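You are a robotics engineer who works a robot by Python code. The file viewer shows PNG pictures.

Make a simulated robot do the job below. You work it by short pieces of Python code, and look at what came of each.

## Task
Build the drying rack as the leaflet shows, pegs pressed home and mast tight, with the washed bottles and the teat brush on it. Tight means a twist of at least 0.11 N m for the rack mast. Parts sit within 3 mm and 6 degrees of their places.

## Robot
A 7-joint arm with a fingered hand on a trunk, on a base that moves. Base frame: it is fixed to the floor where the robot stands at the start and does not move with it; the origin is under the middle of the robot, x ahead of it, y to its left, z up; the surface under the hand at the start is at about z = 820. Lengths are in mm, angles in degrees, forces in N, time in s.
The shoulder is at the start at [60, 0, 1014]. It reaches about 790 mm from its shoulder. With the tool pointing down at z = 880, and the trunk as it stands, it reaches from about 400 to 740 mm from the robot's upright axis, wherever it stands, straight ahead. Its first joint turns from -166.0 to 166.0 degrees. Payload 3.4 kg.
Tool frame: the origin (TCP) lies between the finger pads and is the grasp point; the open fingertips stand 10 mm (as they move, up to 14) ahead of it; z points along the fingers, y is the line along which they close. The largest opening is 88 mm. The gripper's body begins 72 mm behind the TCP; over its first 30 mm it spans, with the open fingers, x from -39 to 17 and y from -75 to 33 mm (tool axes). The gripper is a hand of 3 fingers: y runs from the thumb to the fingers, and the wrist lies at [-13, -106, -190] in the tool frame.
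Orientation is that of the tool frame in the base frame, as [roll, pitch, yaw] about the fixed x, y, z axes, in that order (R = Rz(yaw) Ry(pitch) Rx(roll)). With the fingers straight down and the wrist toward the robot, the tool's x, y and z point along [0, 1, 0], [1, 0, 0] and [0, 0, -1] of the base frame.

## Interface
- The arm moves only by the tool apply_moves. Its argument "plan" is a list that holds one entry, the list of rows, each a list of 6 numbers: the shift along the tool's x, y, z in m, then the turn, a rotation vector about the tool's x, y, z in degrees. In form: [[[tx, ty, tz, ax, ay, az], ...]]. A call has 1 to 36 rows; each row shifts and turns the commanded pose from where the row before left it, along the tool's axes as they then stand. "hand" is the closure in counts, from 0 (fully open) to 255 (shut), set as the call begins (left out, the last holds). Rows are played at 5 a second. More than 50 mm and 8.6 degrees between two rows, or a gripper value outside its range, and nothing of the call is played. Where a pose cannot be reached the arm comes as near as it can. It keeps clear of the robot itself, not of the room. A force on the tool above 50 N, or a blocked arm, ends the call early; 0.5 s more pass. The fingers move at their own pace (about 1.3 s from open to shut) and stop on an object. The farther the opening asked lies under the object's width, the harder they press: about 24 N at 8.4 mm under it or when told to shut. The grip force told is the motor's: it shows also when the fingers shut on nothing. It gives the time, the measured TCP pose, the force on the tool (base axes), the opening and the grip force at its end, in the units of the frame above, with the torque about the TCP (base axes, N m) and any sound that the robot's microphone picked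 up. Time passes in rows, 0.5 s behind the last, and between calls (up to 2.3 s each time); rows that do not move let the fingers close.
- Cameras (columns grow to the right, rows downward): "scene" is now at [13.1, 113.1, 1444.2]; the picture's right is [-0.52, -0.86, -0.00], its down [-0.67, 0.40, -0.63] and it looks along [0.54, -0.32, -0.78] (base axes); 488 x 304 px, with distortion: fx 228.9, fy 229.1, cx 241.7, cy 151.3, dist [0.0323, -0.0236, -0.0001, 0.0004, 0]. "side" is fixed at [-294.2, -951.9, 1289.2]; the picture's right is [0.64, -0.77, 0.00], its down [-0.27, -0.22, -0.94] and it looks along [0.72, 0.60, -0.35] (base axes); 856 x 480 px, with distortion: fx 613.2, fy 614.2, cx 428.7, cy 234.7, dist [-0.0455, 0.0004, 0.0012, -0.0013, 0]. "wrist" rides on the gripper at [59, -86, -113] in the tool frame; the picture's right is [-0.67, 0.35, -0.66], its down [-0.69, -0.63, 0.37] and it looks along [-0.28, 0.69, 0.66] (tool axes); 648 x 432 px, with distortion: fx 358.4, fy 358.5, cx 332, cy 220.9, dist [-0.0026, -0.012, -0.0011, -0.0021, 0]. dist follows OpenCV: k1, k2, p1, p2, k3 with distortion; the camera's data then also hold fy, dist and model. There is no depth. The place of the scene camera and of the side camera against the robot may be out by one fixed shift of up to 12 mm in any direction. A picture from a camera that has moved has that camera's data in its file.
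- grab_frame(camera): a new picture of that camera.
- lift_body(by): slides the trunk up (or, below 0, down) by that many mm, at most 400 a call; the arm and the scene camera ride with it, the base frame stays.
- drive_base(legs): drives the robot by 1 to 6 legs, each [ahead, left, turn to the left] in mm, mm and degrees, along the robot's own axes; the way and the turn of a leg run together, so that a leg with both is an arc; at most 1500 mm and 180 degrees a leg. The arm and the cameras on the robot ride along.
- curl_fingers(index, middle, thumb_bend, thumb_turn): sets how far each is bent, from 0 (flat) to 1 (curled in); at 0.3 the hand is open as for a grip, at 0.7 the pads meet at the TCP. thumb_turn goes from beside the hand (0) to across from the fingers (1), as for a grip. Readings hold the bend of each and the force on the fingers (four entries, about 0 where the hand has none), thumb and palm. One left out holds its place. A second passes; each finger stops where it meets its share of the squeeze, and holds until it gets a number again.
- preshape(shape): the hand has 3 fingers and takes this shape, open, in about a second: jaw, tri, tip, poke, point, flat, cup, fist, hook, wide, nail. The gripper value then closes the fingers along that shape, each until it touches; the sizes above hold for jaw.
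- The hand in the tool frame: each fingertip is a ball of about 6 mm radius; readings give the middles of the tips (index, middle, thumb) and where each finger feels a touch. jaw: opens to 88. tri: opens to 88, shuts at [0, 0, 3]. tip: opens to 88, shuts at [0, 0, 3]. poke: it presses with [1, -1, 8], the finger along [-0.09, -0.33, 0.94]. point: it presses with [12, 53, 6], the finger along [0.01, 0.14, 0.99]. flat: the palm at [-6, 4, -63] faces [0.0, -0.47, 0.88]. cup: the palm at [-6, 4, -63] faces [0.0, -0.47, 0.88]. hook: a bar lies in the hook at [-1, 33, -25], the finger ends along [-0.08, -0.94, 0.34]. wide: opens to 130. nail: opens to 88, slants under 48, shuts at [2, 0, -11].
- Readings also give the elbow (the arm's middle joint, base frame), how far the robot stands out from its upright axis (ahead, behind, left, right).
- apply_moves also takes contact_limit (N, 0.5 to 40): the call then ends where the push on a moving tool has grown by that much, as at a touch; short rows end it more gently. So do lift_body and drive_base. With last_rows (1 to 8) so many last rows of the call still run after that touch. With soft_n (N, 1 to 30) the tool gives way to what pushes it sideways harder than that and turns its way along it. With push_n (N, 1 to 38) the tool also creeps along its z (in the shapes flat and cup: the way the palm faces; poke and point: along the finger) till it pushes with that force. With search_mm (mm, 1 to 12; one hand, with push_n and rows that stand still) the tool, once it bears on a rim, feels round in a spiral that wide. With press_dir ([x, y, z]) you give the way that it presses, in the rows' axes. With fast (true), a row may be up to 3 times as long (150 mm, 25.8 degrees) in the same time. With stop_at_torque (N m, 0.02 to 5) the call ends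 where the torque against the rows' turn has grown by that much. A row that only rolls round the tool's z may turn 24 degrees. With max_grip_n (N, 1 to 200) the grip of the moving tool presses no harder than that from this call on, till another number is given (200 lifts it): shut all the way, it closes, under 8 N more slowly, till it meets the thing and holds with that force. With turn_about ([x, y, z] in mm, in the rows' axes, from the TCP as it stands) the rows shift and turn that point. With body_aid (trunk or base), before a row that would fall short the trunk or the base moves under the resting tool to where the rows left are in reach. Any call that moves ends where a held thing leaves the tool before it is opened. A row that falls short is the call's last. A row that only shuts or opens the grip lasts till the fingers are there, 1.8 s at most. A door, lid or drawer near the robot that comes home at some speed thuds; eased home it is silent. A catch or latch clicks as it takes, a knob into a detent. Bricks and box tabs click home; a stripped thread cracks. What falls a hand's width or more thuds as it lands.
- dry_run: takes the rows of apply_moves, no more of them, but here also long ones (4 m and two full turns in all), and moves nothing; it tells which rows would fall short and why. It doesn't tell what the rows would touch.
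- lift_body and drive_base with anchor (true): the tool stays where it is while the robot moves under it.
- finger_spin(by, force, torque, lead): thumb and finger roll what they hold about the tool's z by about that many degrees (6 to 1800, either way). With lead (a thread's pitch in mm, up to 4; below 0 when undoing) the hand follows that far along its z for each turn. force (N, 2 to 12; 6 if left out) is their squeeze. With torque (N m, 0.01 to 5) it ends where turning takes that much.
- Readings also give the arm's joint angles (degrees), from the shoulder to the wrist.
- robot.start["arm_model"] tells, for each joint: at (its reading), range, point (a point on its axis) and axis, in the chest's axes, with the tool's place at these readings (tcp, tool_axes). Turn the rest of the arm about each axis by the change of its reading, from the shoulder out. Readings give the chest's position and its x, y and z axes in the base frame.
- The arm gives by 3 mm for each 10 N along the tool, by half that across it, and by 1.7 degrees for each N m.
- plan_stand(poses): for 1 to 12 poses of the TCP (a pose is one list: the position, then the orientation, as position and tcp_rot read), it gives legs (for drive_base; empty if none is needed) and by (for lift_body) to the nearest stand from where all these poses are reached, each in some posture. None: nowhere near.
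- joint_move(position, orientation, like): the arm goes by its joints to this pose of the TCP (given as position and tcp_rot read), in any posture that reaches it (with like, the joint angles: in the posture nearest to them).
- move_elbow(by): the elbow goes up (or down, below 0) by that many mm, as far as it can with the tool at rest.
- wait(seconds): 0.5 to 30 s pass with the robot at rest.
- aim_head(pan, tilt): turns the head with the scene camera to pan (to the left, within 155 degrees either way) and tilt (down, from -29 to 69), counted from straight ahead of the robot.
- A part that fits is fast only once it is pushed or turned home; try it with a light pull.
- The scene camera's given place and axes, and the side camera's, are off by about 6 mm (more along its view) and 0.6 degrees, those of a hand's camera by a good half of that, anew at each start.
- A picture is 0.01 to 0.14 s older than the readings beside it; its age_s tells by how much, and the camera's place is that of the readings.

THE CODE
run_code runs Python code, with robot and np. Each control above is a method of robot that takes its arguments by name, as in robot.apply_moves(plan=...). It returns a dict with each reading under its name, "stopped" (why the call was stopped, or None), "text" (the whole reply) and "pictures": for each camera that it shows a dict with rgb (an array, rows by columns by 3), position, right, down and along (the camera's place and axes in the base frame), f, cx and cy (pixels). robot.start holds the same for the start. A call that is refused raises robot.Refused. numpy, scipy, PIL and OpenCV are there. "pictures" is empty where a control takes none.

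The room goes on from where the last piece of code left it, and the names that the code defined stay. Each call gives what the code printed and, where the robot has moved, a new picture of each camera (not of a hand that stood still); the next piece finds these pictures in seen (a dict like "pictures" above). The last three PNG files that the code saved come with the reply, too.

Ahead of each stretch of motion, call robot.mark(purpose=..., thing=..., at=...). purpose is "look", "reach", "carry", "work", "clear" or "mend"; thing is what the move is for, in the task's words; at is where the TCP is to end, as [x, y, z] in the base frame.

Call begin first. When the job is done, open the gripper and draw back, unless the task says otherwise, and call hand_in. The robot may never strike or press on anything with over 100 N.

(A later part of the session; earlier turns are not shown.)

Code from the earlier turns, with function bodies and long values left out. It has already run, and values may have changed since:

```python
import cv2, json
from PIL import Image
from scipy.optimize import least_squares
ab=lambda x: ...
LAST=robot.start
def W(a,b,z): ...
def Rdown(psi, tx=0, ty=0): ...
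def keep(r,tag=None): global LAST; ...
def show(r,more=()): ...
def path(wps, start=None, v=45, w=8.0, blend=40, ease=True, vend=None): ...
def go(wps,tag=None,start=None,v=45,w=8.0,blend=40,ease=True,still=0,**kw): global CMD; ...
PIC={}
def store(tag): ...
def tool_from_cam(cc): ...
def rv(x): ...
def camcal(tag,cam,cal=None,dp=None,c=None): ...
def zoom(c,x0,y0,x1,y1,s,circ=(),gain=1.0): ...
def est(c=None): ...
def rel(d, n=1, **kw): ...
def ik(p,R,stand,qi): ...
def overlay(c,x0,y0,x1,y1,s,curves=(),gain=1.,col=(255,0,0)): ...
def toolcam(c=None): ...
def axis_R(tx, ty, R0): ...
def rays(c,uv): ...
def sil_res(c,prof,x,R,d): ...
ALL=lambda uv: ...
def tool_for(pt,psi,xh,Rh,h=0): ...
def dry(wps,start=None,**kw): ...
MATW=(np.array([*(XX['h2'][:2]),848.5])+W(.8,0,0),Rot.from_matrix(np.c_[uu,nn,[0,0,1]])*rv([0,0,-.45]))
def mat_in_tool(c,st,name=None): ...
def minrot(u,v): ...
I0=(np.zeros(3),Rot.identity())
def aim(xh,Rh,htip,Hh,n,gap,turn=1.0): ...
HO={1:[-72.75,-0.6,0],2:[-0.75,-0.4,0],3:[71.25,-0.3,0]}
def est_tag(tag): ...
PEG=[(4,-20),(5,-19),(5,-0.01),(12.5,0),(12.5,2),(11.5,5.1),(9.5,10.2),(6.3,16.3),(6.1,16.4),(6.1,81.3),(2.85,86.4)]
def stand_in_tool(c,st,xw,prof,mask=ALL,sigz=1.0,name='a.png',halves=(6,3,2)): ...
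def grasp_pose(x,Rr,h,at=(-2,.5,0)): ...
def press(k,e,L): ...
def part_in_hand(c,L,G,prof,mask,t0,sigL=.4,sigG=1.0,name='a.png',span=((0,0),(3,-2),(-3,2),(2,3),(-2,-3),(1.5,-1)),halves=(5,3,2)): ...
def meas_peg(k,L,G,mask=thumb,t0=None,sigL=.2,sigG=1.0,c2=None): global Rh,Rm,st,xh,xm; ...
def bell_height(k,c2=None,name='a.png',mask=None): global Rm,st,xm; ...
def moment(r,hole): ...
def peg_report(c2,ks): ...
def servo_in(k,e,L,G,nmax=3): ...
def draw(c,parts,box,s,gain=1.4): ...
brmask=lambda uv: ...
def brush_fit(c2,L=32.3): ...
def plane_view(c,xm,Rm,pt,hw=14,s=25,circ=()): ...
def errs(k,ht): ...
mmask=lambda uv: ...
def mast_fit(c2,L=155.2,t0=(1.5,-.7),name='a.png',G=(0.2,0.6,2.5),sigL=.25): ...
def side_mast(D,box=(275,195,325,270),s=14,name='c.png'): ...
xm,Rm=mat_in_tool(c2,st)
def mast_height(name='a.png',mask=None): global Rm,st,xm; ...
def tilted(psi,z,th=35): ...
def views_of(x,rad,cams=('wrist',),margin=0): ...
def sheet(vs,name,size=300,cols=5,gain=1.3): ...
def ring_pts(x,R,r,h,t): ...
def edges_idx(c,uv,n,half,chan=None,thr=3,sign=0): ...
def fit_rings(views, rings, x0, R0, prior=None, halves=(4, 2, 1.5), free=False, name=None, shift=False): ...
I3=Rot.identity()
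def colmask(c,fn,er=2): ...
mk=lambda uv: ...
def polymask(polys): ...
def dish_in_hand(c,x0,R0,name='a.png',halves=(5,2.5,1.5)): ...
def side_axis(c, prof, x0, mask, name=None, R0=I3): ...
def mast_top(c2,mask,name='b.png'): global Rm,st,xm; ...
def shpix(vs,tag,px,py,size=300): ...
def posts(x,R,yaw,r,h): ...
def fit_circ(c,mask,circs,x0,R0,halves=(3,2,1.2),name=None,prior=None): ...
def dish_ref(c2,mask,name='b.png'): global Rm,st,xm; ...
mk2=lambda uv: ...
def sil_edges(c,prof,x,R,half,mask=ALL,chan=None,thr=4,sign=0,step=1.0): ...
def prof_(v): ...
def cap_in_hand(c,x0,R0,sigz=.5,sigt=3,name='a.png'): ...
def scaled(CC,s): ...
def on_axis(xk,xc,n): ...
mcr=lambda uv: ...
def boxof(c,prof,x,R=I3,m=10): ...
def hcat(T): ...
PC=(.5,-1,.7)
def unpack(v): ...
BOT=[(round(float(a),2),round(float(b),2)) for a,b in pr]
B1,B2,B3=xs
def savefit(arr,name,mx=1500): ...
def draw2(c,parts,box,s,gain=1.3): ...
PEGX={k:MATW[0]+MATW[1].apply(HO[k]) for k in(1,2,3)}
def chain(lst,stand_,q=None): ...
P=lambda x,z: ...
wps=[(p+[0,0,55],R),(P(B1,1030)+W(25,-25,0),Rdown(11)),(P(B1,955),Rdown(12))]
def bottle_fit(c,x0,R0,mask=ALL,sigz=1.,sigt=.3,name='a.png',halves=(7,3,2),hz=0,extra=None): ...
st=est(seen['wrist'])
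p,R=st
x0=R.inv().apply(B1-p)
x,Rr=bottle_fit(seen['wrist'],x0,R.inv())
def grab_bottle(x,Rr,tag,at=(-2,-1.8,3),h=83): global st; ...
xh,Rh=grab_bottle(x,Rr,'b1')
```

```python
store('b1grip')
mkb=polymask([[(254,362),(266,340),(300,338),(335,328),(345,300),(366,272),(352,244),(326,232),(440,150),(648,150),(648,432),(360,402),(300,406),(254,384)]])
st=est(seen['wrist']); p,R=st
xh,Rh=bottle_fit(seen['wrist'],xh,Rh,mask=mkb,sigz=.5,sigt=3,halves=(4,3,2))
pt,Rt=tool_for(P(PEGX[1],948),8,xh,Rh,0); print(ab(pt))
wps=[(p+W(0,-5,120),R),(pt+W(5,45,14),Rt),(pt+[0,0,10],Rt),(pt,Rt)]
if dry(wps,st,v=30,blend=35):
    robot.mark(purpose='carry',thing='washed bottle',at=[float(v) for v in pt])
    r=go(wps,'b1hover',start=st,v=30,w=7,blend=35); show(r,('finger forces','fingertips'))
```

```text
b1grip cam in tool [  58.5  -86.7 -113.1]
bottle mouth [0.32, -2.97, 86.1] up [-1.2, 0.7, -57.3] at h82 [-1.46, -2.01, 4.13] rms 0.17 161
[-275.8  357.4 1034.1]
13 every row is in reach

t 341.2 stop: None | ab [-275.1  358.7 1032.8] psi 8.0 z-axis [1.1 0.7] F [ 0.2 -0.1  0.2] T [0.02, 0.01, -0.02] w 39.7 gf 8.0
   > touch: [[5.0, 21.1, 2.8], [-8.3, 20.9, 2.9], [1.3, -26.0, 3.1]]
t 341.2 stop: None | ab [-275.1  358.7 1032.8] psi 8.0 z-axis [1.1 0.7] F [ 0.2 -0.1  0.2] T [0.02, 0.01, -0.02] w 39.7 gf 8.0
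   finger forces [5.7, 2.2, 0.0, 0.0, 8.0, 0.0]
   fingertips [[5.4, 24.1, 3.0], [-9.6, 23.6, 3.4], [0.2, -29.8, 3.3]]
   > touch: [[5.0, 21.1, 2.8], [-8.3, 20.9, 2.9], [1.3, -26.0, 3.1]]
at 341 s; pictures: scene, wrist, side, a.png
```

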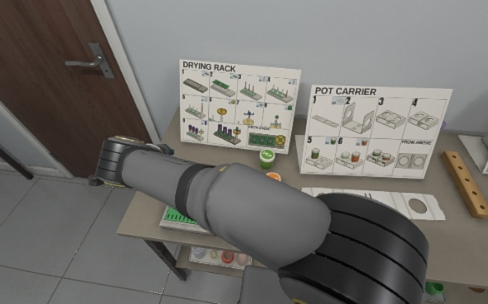

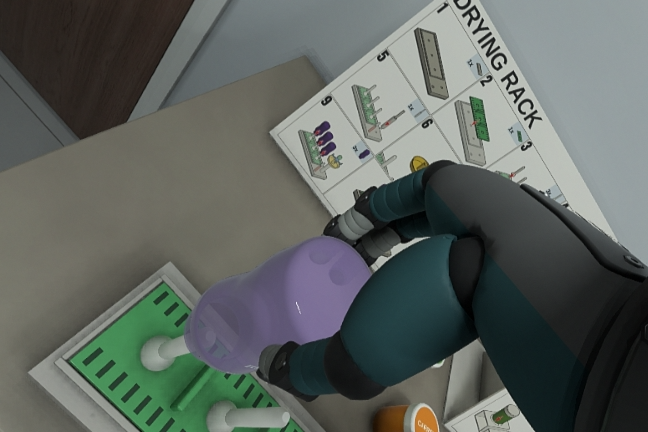

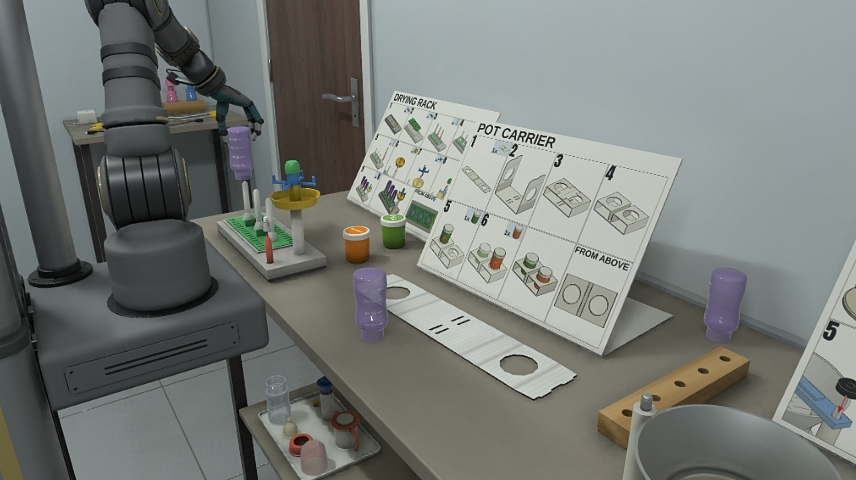

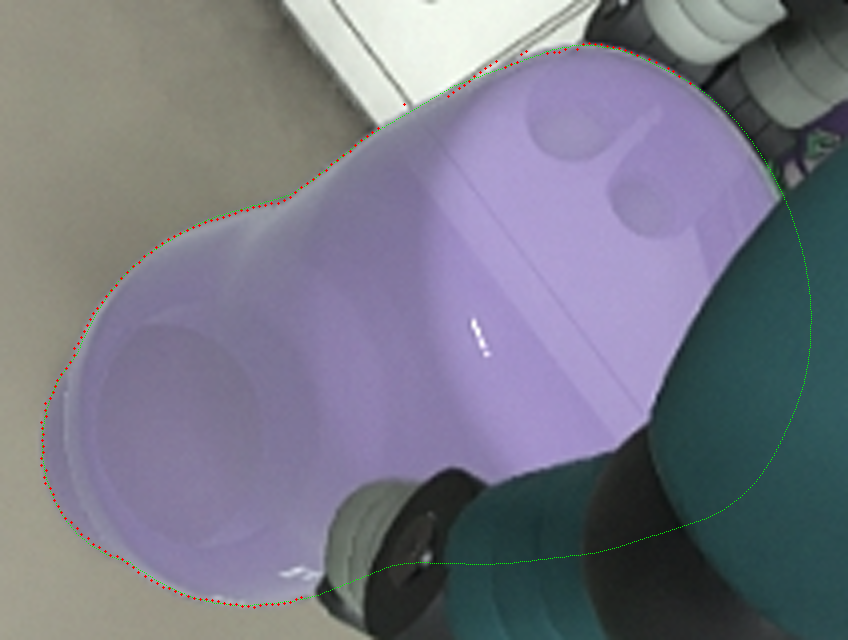

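```python
store('b1hover')
def bottle_vs_peg(k,c2,cside,mask=None,name='a.png'):
    global xh,Rh,st,xm,Rm
    st=est(c2); p,R=st
    xh,Rh=bottle_fit(c2,xh,Rh,mask=mask or mkb,sigz=.5,sigt=3,halves=(4,3,2),name=name)
    xm,Rm=mat_in_tool(c2,st)
    e=Rm.inv().apply(xh-xm)-HO[k]; print('mouth from peg base (mat axes)',np.round(e,2),'tilt',np.round(Rm.inv().apply(Rh.as_matrix()[:,2])[:2]*57.3,2),'| by arm',ab(p+R.apply(xh)-PEGX[k]))
    cs=camcal(None,'side',c=cside); xw=p+R.apply(xh); Rw=R*Rh; d=xw-cs['position']; d[2]=0; d/=np.linalg.norm(d); lat=np.cross([0,0,1],d)
    v=np.zeros(3)
    for hf in(3,2,1.5):
        g=lambda v:(xw+lat*v[0]+[0,0,v[1]],rv(d*v[2])*Rw)
        D=rays(cs,sil_edges(cs,BOT,*g(v),hf,chan=PC,thr=3,sign=-1,step=1))
        v=least_squares(lambda v:np.r_[sil_res(cs,BOT,*g(v),D)/.6,v[1]/3],v,loss='soft_l1').x
    xs,Rs=g(v); print('side: lateral off peg %.2f'%((xs-PEGX[k])@lat),'dz %.1f'%v[1],'lean %.2f'%(Rs.as_matrix()[:,2]@lat*57.3),'lat (a,b)',ab(lat),'| wrist: %.2f lean %.2f'%(MATW[1].apply(e)@lat,MATW[1].apply(Rm.inv().apply(Rh.as_matrix()[:,2]))@lat*57.3))
    box=boxof(cs,[(30,-100),(30,110)],xs,I3,4); Image.fromarray(draw2(cs,[(BOT,xs,Rs),([(6,0),(6,87)],PEGX[k],I3)],box,8)).save('b.png')
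    return e
e=bottle_vs_peg(1,seen['wrist'],seen['side'])
```

```text
b1hover cam in tool [  59.6  -89.  -114.3]
bottle mouth [3.2, -3.83, 86.03] up [-3.1, 1.0, -57.2] at h82 [-1.21, -2.4, 4.16] rms 0.14 182
slots 9 corr [-0.61, -0.03, 0.02, -0.04, 0.16, -0.01] rms px 0.15
mouth from peg base (mat axes) [-2.8 -1.7 99.1] tilt [1.6 0.7] | by arm [-1.9 -1.6 99.1]
side: lateral off peg 1.14 dz -1.4 lean -0.44 lat (a,b) [-0.3 -1.   0. ] | wrist: 2.38 lean -1.14
at 341 s; pictures: a.png, b.png
```

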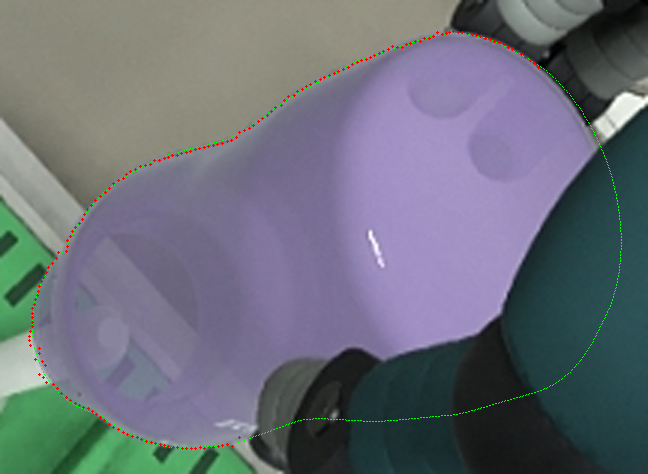

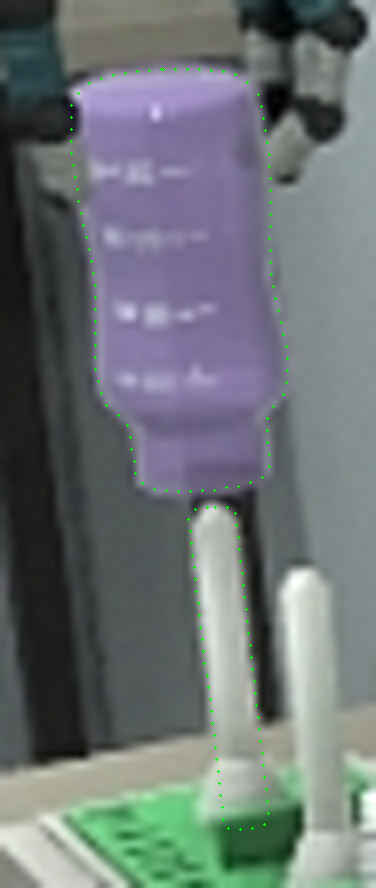

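```python
def lower_bottle(k,tag,db=(0,0),turn=.8):
    n=Rm.as_matrix()[:,2]; H=xm+Rm.apply(np.array(HO[k])+[db[0],db[1],0])
    p1,R1=aim(xh,Rh,0,H,n,75,turn); p2,_=aim(xh,Rh,0,H,n,-3.5,turn)
    robot.mark(purpose='carry',thing='washed bottle',at=[float(v) for v in st[0]+st[1].apply(p2)])
    r=go([(p1,R1),(p2,R1)],tag,start=I0,v=5,w=1,blend=5,contact_limit=2.5); show(r,('finger forces','fingertips')); return r
r=lower_bottle(1,'b1lower',db=(-.3,-.5))
c2=robot.grab_frame(camera='wrist')['pictures']['wrist']; c3=robot.grab_frame(camera='side')['pictures']['side']
e=bottle_vs_peg(1,c2,c3)
```

```text
t 346.1 stop: stopped in row 22: the force on the tool changed by as much as was asked; the commanded pose now lies on the row's line, as far along as the tool got | ab [-275.6  359.2  939.1] psi 8.1 z-axis [2.7 1.3] F [ 0.1 -0.7  0.7] T [0.01, 0.04, 0.08] w 38.9 gf 8.1
   > touch: [[4.6, 20.6, 3.2], [-6.6, 20.2, 3.2], [1.8, -25.5, 2.3]]
t 346.1 stop: stopped in row 22: the force on the tool changed by as much as was asked; the commanded pose now lies on the row's line, as far along as the tool got | ab [-275.6  359.2  939.1] psi 8.1 z-axis [2.7 1.3] F [ 0.1 -0.7  0.7] T [0.01, 0.04, 0.08] w 38.9 gf 8.1
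   finger forces [5.3, 3.2, 0.0, 0.0, 8.5, 0.0]
   fingertips [[4.1, 24.2, 4.2], [-8.8, 24.4, 3.5], [0.3, -29.2, 3.1]]
   > touch: [[4.6, 20.6, 3.2], [-6.6, 20.2, 3.2], [1.8, -25.5, 2.3]]
bottle mouth [2.42, -5.24, 85.85] up [-2.3, 1.7, -57.2] at h82 [-0.86, -2.82, 3.95] rms 0.14 181
slots 6 corr [-0.36, -0.63, -1.04, -0.01, 0.03, -0.16] rms px 0.04
mouth from peg base (mat axes) [-0.5  0.   3.6] tilt [-0.7  0.7] | by arm [-0.1 -0.6  4.7]
side: lateral off peg -1.13 dz -2.2 lean 0.01 lat (a,b) [-0.3 -1.   0. ] | wrist: 0.14 lean -0.47
at 346 s; pictures: scene, wrist, side, a.png, b.png
```

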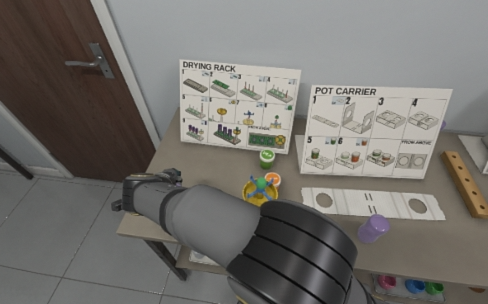

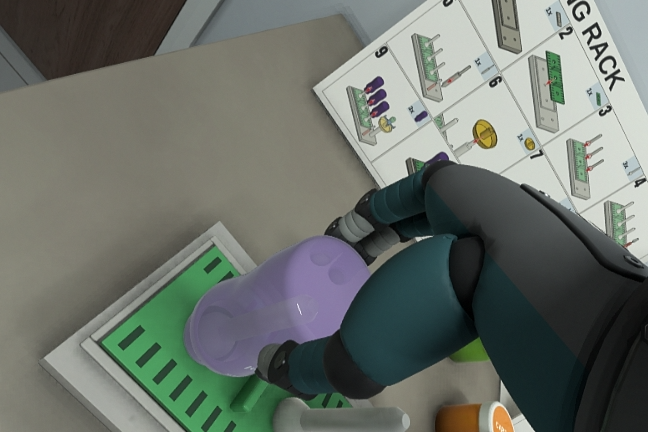

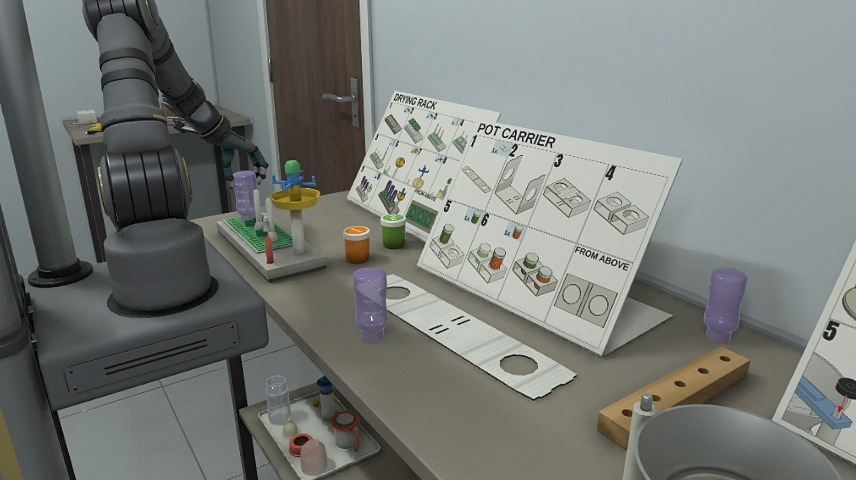

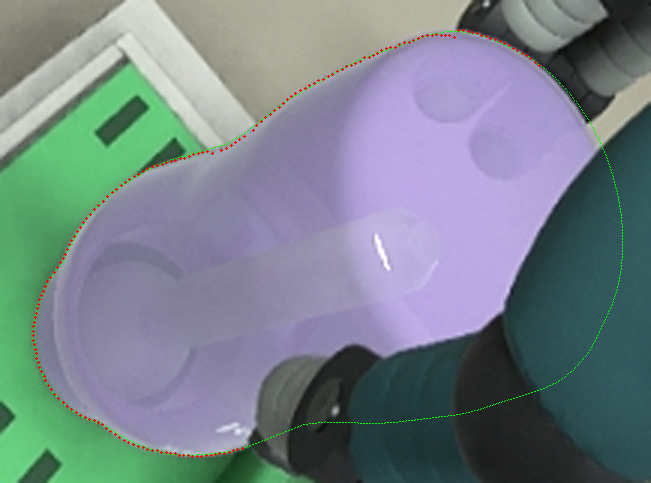

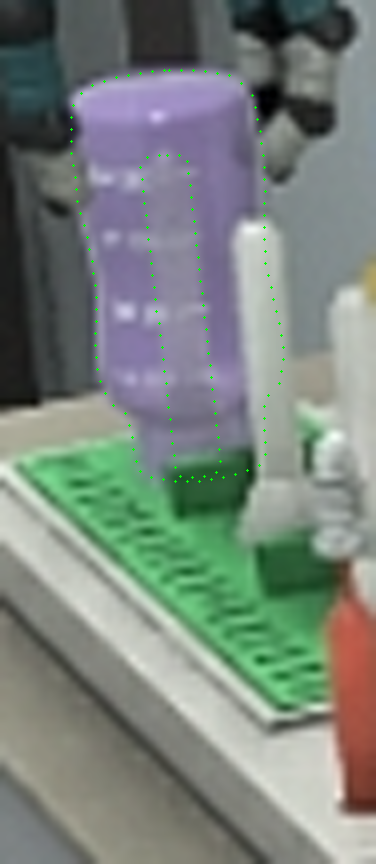

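```python
store('b1low')
print(PEG)
tc=toolcam(seen['wrist']); n=Rm.as_matrix()[:,2]; H=xm+Rm.apply(HO[1])
t=np.linspace(0,6.284,90)
cur=[ring_pts(xh,Rh,14,17,t),ring_pts(xh,Rh,14,0,t)]
a=overlay(tc,175,285,265,385,9,cur,gain=1.4); b=overlay(tc,175,285,265,385,9,[ring_pts(H,Rm,12.5,0,t),ring_pts(H,Rm,6,16,t)],gain=1.4)
g=zoom(tc,175,285,265,385,9).astype(float); lo,hi=np.percentile(g[250:750,200:700].reshape(-1,3),[1,99],axis=0); g=np.clip((g-lo)/(hi-lo)*255,0,255).astype(np.uint8)
savefit(hcat([a,b,g]),'a.png',1800)
Image.fromarray(np.hstack([np.rot90(zoom(PIC['mastjaw2']['pics']['wrist'],335,10,400,125,9),1),np.rot90(zoom(PIC['mastjaw']['pics']['wrist'],315,10,380,125,9),1)])[:,:1800]).save('b.png')
```

```text
b1low cam in tool [  60.4  -87.2 -113.2]
[(4, -20), (5, -19), (5, -0.01), (12.5, 0), (12.5, 2), (11.5, 5.1), (9.5, 10.2), (6.3, 16.3), (6.1, 16.4), (6.1, 81.3), (2.85, 86.4)]
at 346 s; pictures: a.png, b.png
```

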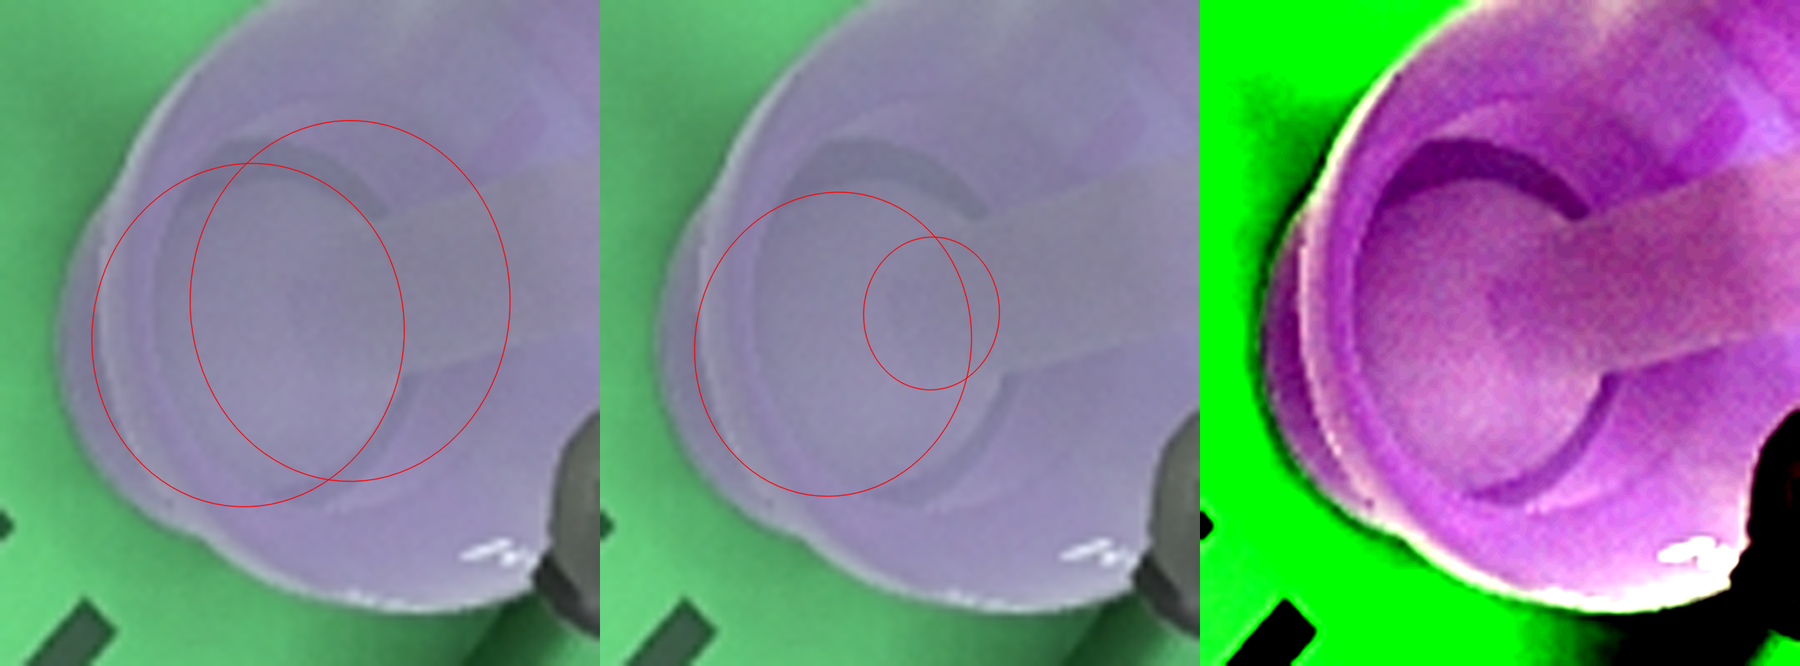

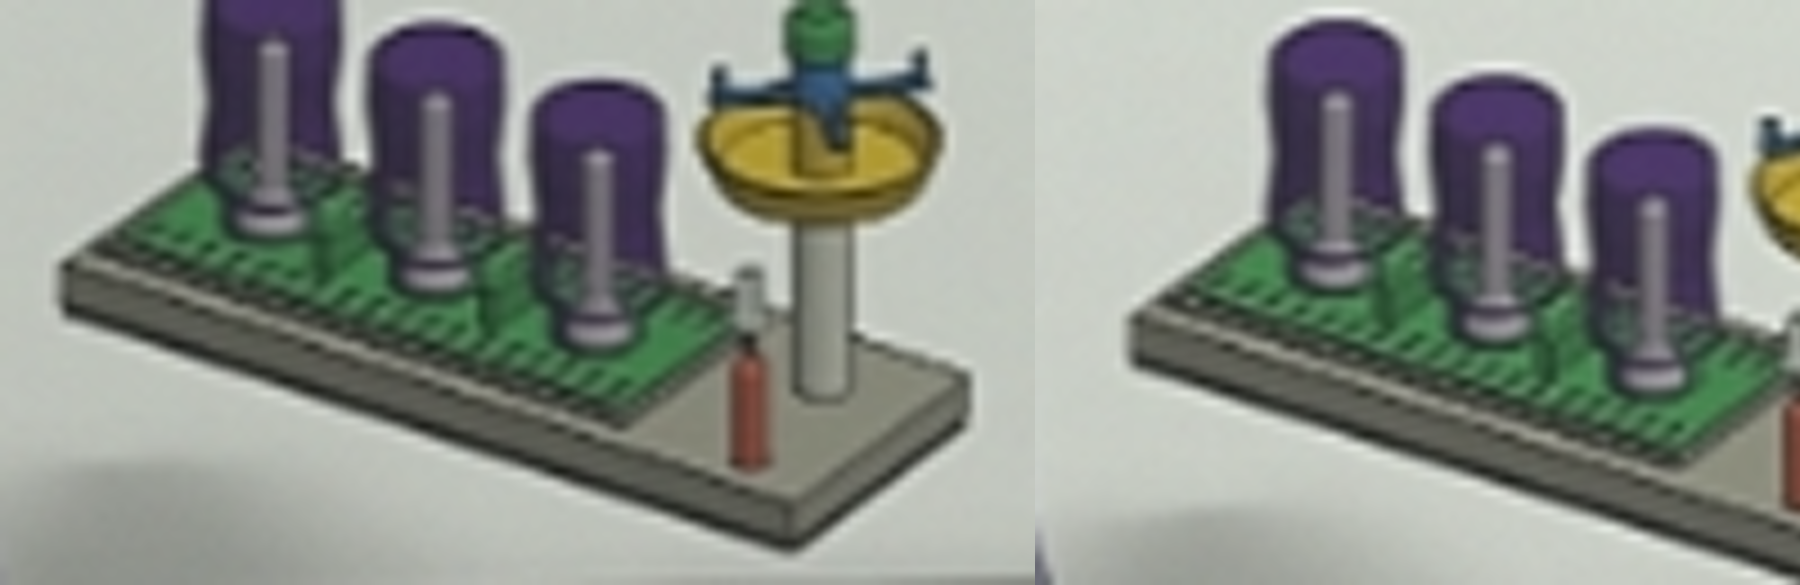

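```python
r=rel((0,0,-6),6,contact_limit=3.5,more=('finger forces',))
c2=robot.grab_frame(camera='wrist')['pictures']['wrist']; c3=robot.grab_frame(camera='side')['pictures']['side']
e=bottle_vs_peg(1,c2,c3)
```

```text
t 347.3 stop: stopped in row 4: the force on the tool changed by as much as was asked; the commanded pose now lies on the row's line, as far along as the tool got | ab [-275.1  359.1  938.8] psi 8.1 z-axis [2.7 1.3] F [ 0.3 -1.1  0.5] T [-0.02, 0.05, 0.01] w 38.9 gf 8.2
   finger forces [5.2, 3.3, 0.1, 0.0, 8.4, 0.0]
   > touch: [[4.1, 19.7, 3.8], [-6.7, 20.0, 3.0], [-0.5, -26.5, 3.3]]
bottle mouth [3.16, -5.17, 85.67] up [-3.0, 1.6, -57.2] at h82 [-1.19, -2.88, 3.81] rms 0.12 179
slots 6 corr [-0.4, -0.62, -0.97, -0.0, 0.07, -0.16] rms px 0.05
mouth from peg base (mat axes) [-0.8 -0.1  3.5] tilt [0.1 0.7] | by arm [-0.4 -0.6  4.5]
side: lateral off peg -1.04 dz -2.2 lean -0.15 lat (a,b) [-0.3 -1.   0. ] | wrist: 0.29 lean -0.67
at 347 s; pictures: scene, wrist, side, a.png, b.png
```

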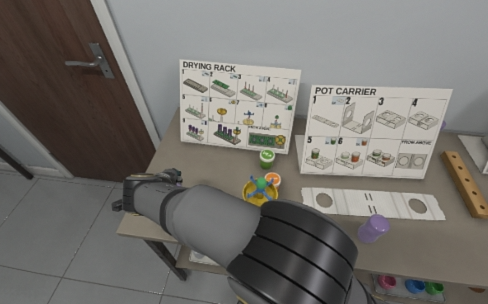

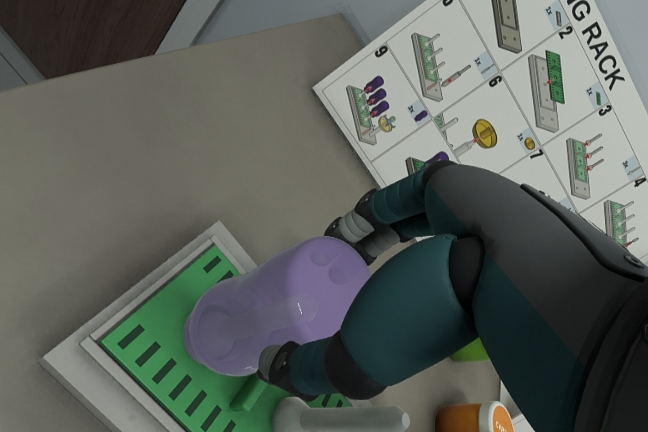

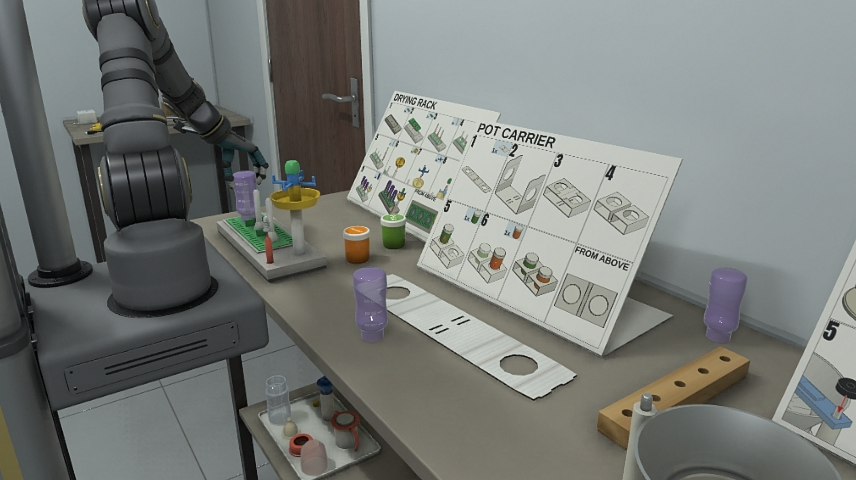

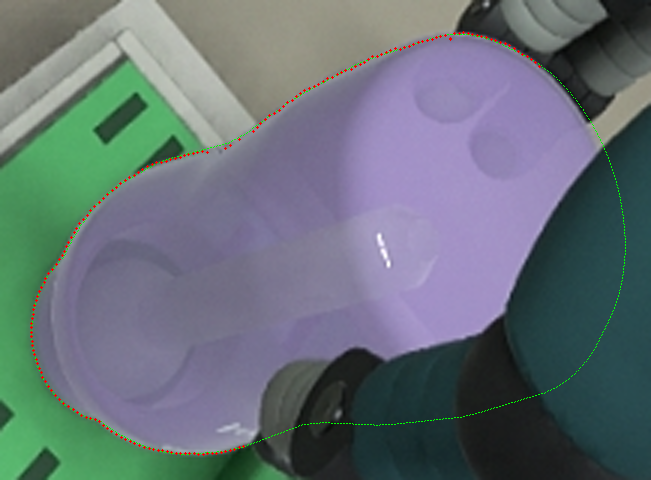

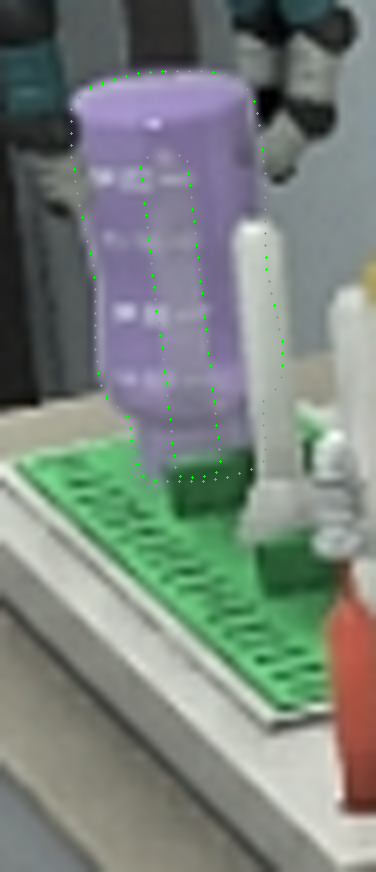

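```python
store('b1set')
st=est(seen['wrist']); p,R=st
wps=[(p+[0,0,75],R),(W(-110,450,1058),Rdown(14)),(W(20,470,1050),Rdown(22)),(P(B2,1005)+W(-15,15,0),Rdown(39)),(P(B2,955),Rdown(40))]
ok=dry(wps+[(P(B2,906),Rdown(40))],st,v=42,w=7,blend=28)
rows,out=path(wps,st,42,7,28); q=np.array(LAST['joint angles'])
for pp,RR in out:
    q,e=ik(pp,RR,(123,40,1065),q); print(np.round(ab(pp)),np.round(q),round(e,1))
```

```text
b1set cam in tool [  60.4  -87.2 -113.2]
20 every row is in reach

[-276.  359.  959.] [-71.  23.  -3. 101. -47.  48.  89.] 0.0
[-274.  360.  998.] [-68.  19.  -0.  99. -44.  53.  84.] 0.0
[-248.  374. 1021.] [-65.  13.  -0. 102. -42.  51.  78.] 0.0
[-214.  393. 1030.] [-59.   7.  -0. 108. -40.  47.  72.] 0.0
[-180.  411. 1039.] [-53.   2.  -0. 112. -37.  43.  63.] 0.0
[-146.  430. 1048.] [-47.  -1.  -1. 114. -32.  40.  53.] 0.0
[-111.  447. 1056.] [-39.  -5.  -1. 116. -25.  37.  40.] 0.0
[ -72.  456. 1056.] [-32.  -8.  -1. 120. -16.  33.  25.] 0.0
[ -33.  462. 1053.] [-24. -11.  -2. 123.  -5.  31.   7.] 0.0
[   7.  467. 1051.] [-16. -12.  -2. 124.   8.  31. -13.] 0.0
[  45.  460. 1045.] [ -7. -14.  -2. 128.  20.  33. -32.] 0.0
[  82.  445. 1038.] [  1. -17.  -2. 131.  29.  36. -49.] 0.0
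[ 118.  430. 1031.] [ 11. -18.  -2. 133.  37.  41. -65.] 0.0
[ 154.  415. 1024.] [ 21. -17.  -2. 134.  41.  47. -79.] 0.0
[ 191.  400. 1018.] [ 31. -14.  -1. 133.  43.  53. -90.] 0.0
[ 227.  385. 1011.] [  40.  -10.   -1.  131.   43.   59. -100.] 0.0
[258. 370. 993.] [  47.   -5.   -1.  129.   43.   61. -110.] 0.0
[267. 362. 968.] [  50.   -2.   -0.  131.   44.   60. -116.] 0.0
[271. 358. 955.] [  51.    0.   -0.  131.   45.   58. -119.] 0.0
at 347 s; pictures: scene, wrist, side
```

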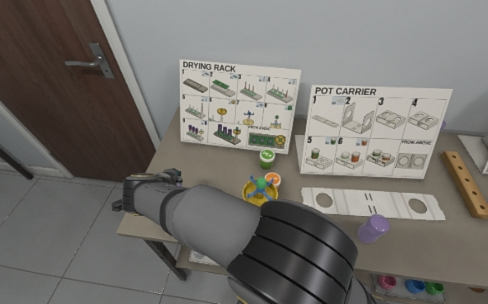

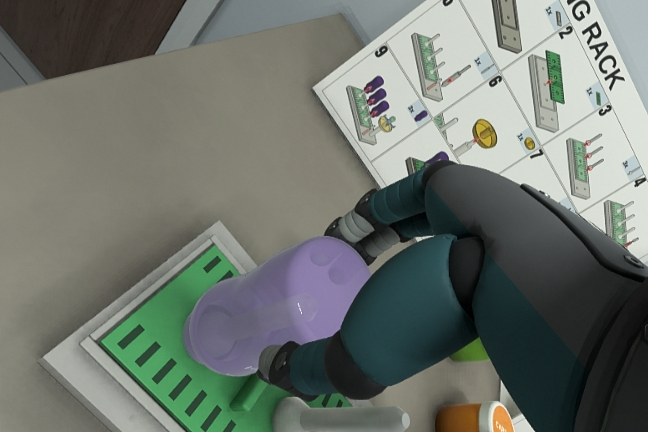

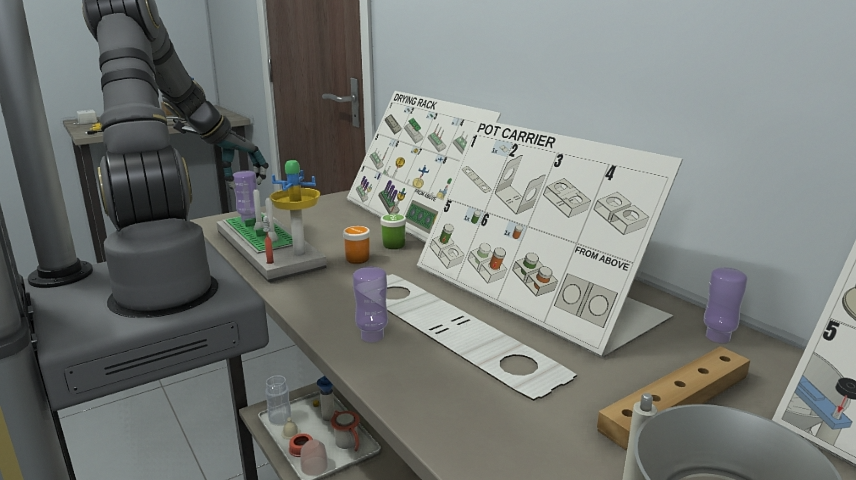

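```python
robot.mark(purpose='clear',thing='washed bottle',at=[float(v) for v in p+[0,0,60]])
r=keep(robot.apply_moves(plan=[[[0.]*6]*2],hand=50),'b1open'); show(r,('finger forces',))
assert r['grip_width']>58
PIC['b1open']=dict(pics={k:robot.grab_frame(camera=k)['pictures'][k] for k in('wrist','side')},r=dict(LAST))
robot.mark(purpose='reach',thing='washed bottle',at=[float(v) for v in P(B2,955)])
r=go(wps,'preb2',start=est(),v=40,w=7,blend=28); show(r,('joint angles','elbow'))
```

```text
t 348.9 stop: None | ab [-275.   358.4  936.9] psi 8.1 z-axis [2.7 1.4] F [1.2 0.1 0.2] T [0.01, 0.01, -0.01] w 72.8 gf 0.1
   finger forces [0.1, 0.0, 0.0, 0.0, 0.1, 0.1]
t 353.6 stop: None | ab [270.6 357.5 952.2] psi 39.7 z-axis [-0.5 -0.2] F [0.7 0.7 0.3] T [-0.02, -0.01, 0.01] w 72.8 gf 0.1
t 353.6 stop: None | ab [270.6 357.5 952.2] psi 39.7 z-axis [-0.5 -0.2] F [0.7 0.7 0.3] T [-0.02, -0.01, 0.01] w 72.8 gf 0.1
   joint angles [-49.9, -66.9, -79.7, 131.6, -38.5, 54.7, -48.3]
   elbow [-115.4, -309.9, 1170.0]
at 354 s; pictures: scene, wrist, side
```

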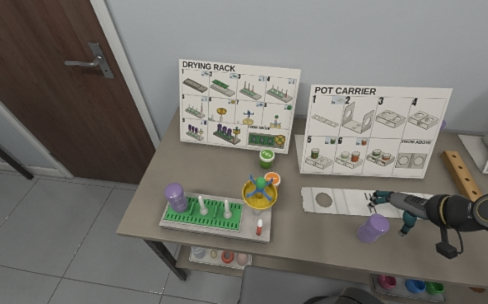

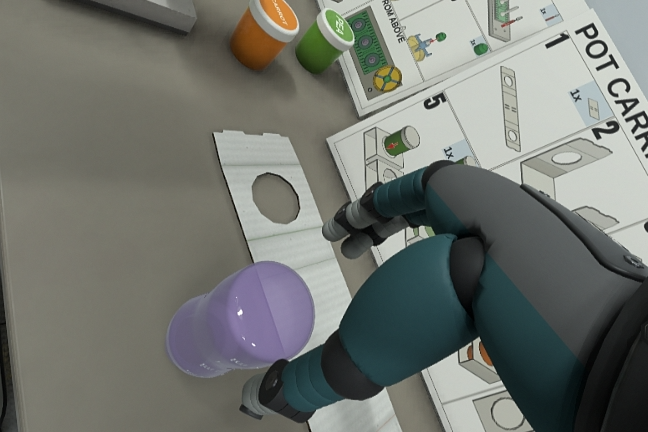

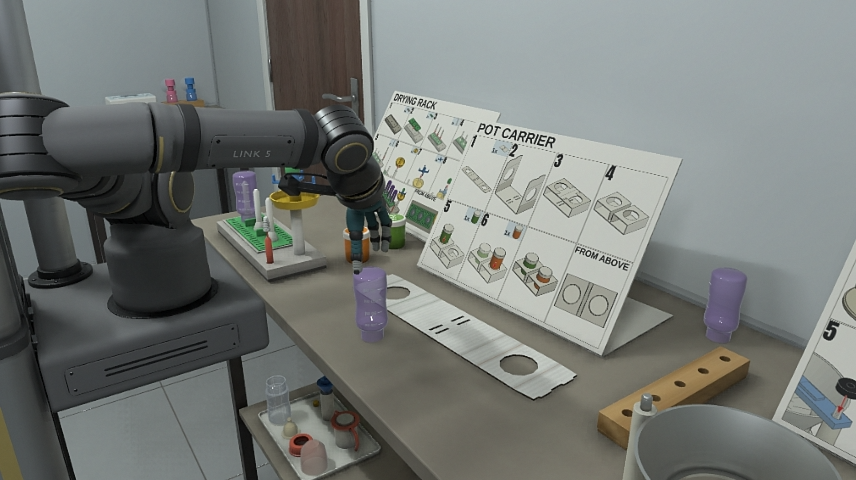

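```python
store('preb2')
def side_bottle(c,xw,mask=ALL,name=None):
    cs=camcal(None,'side',c=c); d=xw-cs['position']; d[2]=0; d/=np.linalg.norm(d); lat=np.cross([0,0,1],d); v=np.zeros(3)
    g=lambda v:(xw+lat*v[0]+[0,0,v[1]],rv(d*v[2]))
    for hf in(3,2,1.5):
        D=rays(cs,sil_edges(cs,BOT,*g(v),hf,mask=mask,chan=PC,thr=3,sign=-1,step=1))
        v=least_squares(lambda v:np.r_[sil_res(cs,BOT,*g(v),D)/.6,v[1]/10],v,loss='soft_l1').x
    xs,Rs=g(v); print('side: lateral %.2f dz %.2f lean %.2f'%(v[0],v[1],Rs.as_matrix()[:,2]@lat*57.3))
    if name: Image.fromarray(draw2(cs,[(BOT,xs,Rs)],boxof(cs,BOT,xs,I3,12),11)).save(name)
side_bottle(PIC['capopen']['pics']['side'],B1)
side_bottle(seen['side'],PEGX[1],mask=lambda uv:(uv[:,0]<251)|(uv[:,1]<187),name='b.png')
c2=PIC['b1open']['pics']['wrist']; st_=tool_from_cam(c2); xm_,Rm_=mat_in_tool(c2,st_)
xb,Rb=bottle_fit(c2,xm_+Rm_.apply(np.array(HO[1])+[0,0,2]),Rm_,mask=lambda uv:(uv[:,0]<335)&~((uv[:,0]>238)&(uv[:,1]>352))&~((uv[:,0]>315)&(uv[:,1]<260)),sigz=3,sigt=3,name='c.png',halves=(4,3,2))
print('released: mouth from peg base',Rm_.inv().apply(xb-xm_)-HO[1],Rm_.inv().apply(Rb.as_matrix()[:,2])*57.3)
st=est(seen['wrist']); p,R=st
x0=R.inv().apply(B2-p); x,Rr=bottle_fit(seen['wrist'],x0,R.inv(),mask=lambda uv:~((uv[:,0]>258)&(uv[:,1]>352))); print(x0,ab(p+R.apply(x)))
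```

```text
preb2 cam in tool [  59.1  -87.1 -113.1]
side: lateral -0.11 dz 0.51 lean 1.09
side: lateral -1.27 dz 2.30 lean 0.29
slots 6 corr [-0.7, -0.57, -0.69, 0.02, 0.01, -0.16] rms px 0.07
bottle mouth [3.3, -4.39, 86.46] up [-3.0, 1.3, -57.2] at h82 [-1.06, -2.56, 4.6] rms 0.09 146
released: mouth from peg base [-0.5  0.3  2. ] [ 0.1  0.3 57.3]
bottle mouth [-0.97, 0.24, 131.65] up [0.4, 0.2, -57.3] at h82 [-0.38, 0.55, 49.65] rms 0.16 224
[ -1.4  -0.5 132.4] [270.4 358.1 820.7]
at 354 s; pictures: b.png, c.png, a.png
```

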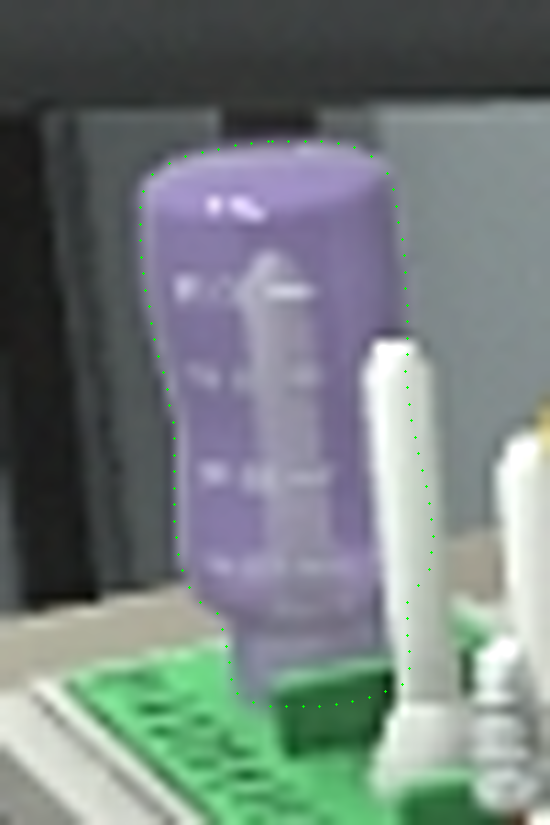

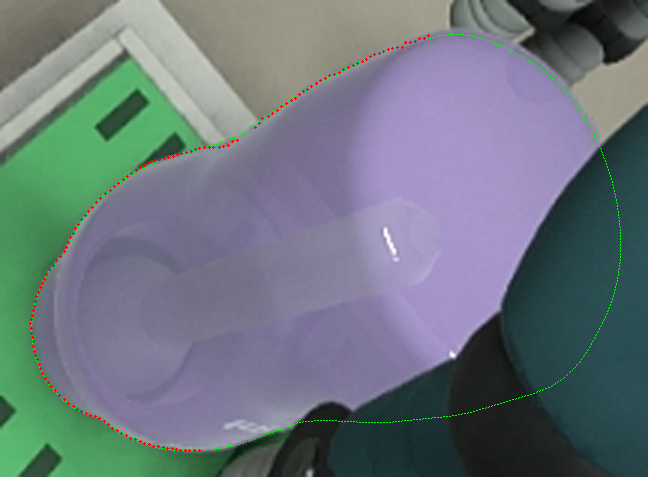

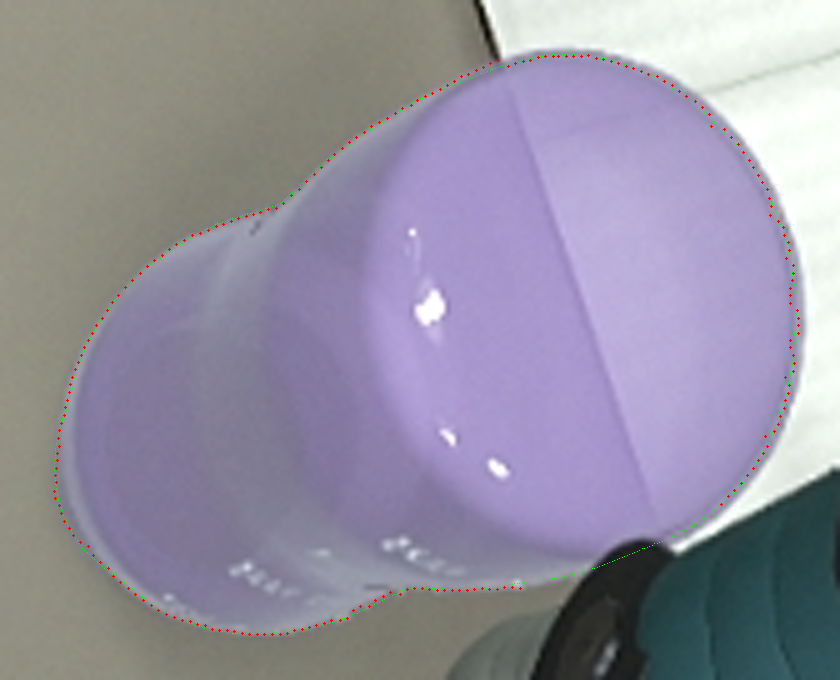

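```python
xh,Rh=grab_bottle(x,Rr,'b2',at=(-1.8,-2.0,3))
```

```text
t 355.9 stop: None | ab [268.5 357.5 907.9] psi 39.7 z-axis [-0.1  0.1] F [-0.1 -0.9  0.4] T [0.02, 0.01, -0.05] w 72.8 gf 0.0
bottle mouth [-1.65, -0.83, 86.9] up [-0.1, -0.0, -57.3] at h82 [-1.73, -0.89, 4.9] rms 0.14 131
t 358.7 stop: None | ab [268.4 357.7 907.7] psi 39.7 z-axis [-0.1  0.1] F [-0.6  0.2 -0.2] T [-0.04, 0.02, 0.0] w 40.3 gf 7.5
   finger forces [4.5, 2.6, 0.1, 0.0, 7.1, 0.0]
   fingertips [[5.5, 22.9, 2.8], [-9.7, 23.3, 3.4], [-0.7, -31.0, 3.2]]
   > touch: [[4.1, 19.9, 3.6], [-8.6, 20.0, 3.6], [-0.6, -25.8, 2.7]]
at 359 s; pictures: scene, wrist, side, a.png
```

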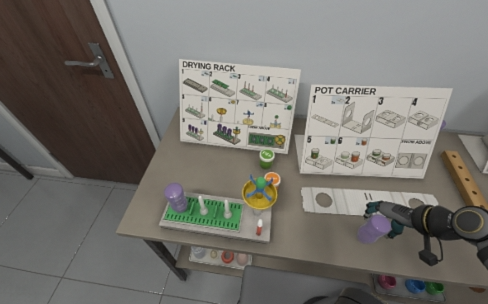

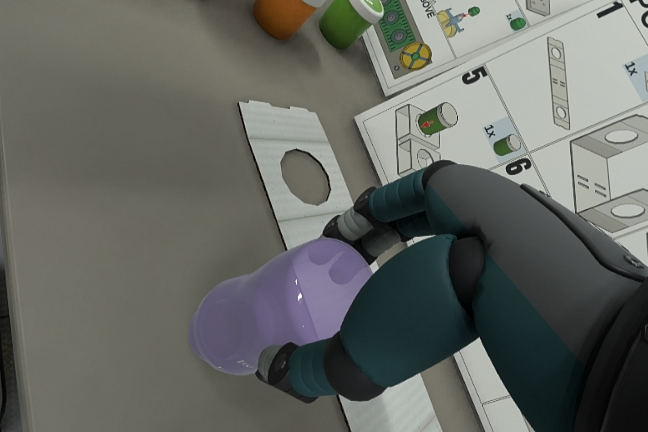

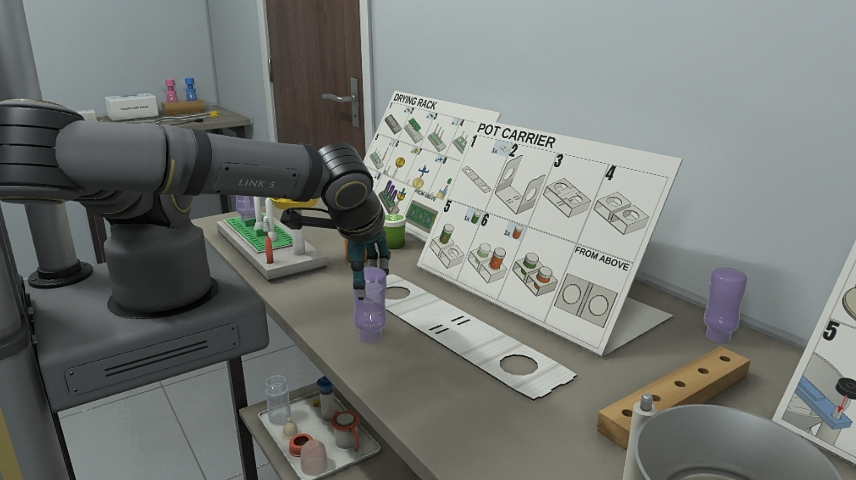

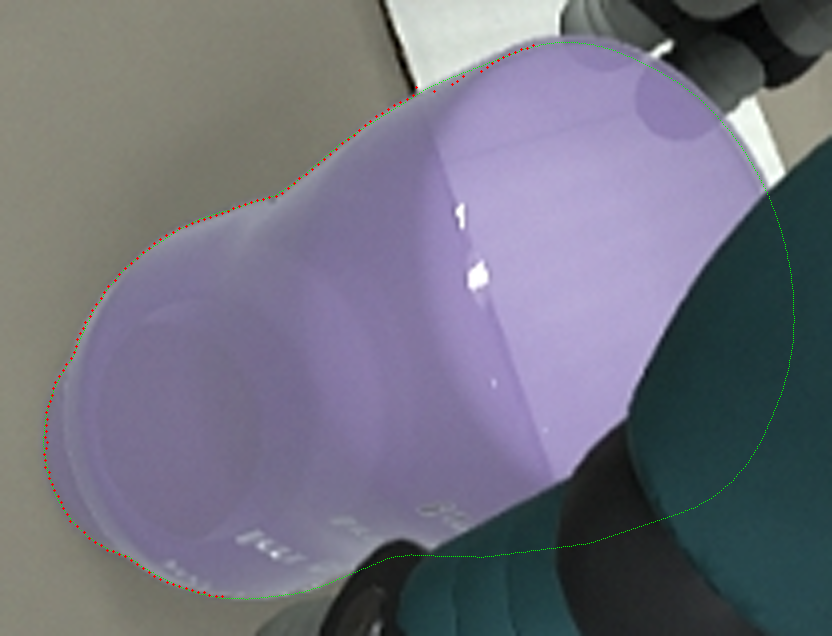

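```python
store('b2grip')
st=est(seen['wrist']); p,R=st
xh,Rh=bottle_fit(seen['wrist'],xh,Rh,mask=mkb,sigz=.5,sigt=3,halves=(4,3,2),name=None)
pt,Rt=tool_for(P(PEGX[2],948),8,xh,Rh,0); print(ab(pt))
wps=[(p+W(-5,5,90),R),(W(50,485,1052),Rdown(23)),(W(-120,475,1055),Rdown(13)),(pt+W(3,15,16),Rt),(pt,Rt)]
if dry(wps,st,v=34,blend=30):
    robot.mark(purpose='carry',thing='washed bottle',at=[float(v) for v in pt])
    r=go(wps,'b2hover',start=st,v=34,w=7,blend=30); show(r,('finger forces','fingertips','joint angles'))
    c2=robot.grab_frame(camera='wrist')['pictures']['wrist']; c3=robot.grab_frame(camera='side')['pictures']['side']
    e=bottle_vs_peg(2,c2,c3)
```

```text
b2grip cam in tool [  59.8  -86.7 -112.4]
bottle mouth [1.33, -2.72, 85.58] up [-2.5, -0.0, -57.2] at h82 [-2.25, -2.73, 3.66] rms 0.15 173
[-204.5  357.8 1033.6]
21 every row is in reach

t 363.9 stop: None | ab [-205.8  356.2 1029.6] psi 8.1 z-axis [2.6 0.2] F [ 0.  -0.5 -0.2] T [0.05, -0.02, 0.0] w 39.5 gf 7.7
   > touch: [[4.4, 19.9, 3.1], [-8.3, 18.4, 3.6], [-0.4, -26.5, 3.2]]
t 363.9 stop: None | ab [-205.8  356.2 1029.6] psi 8.1 z-axis [2.6 0.2] F [ 0.  -0.5 -0.2] T [0.05, -0.02, 0.0] w 39.5 gf 7.7
   finger forces [4.9, 2.8, 0.0, 0.0, 7.3, 0.1]
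   fingertips [[5.2, 22.6, 3.3], [-8.9, 23.0, 2.7], [0.7, -31.1, 3.6]]
   joint angles [-86.3, 3.7, -23.0, 111.8, -39.3, 50.9, 76.1]
   > touch: [[4.4, 19.9, 3.1], [-8.3, 18.4, 3.6], [-0.4, -26.5, 3.2]]
bottle mouth [0.03, -3.67, 85.59] up [-1.9, 0.4, -57.3] at h82 [-2.66, -3.11, 3.63] rms 0.15 176
slots 17 corr [-0.33, -0.52, 0.15, 0.09, 0.07, -0.09] rms px 0.13
mouth from peg base (mat axes) [ 0.4 -1.8 96. ] tilt [-0.9  0.4] | by arm [ 0.9 -2.1 95.9]
side: lateral off peg 3.74 dz -1.1 lean -2.17 lat (a,b) [-0.3 -1.   0. ] | wrist: 1.61 lean -0.09
at 364 s; pictures: scene, wrist, side, a.png, b.png
```

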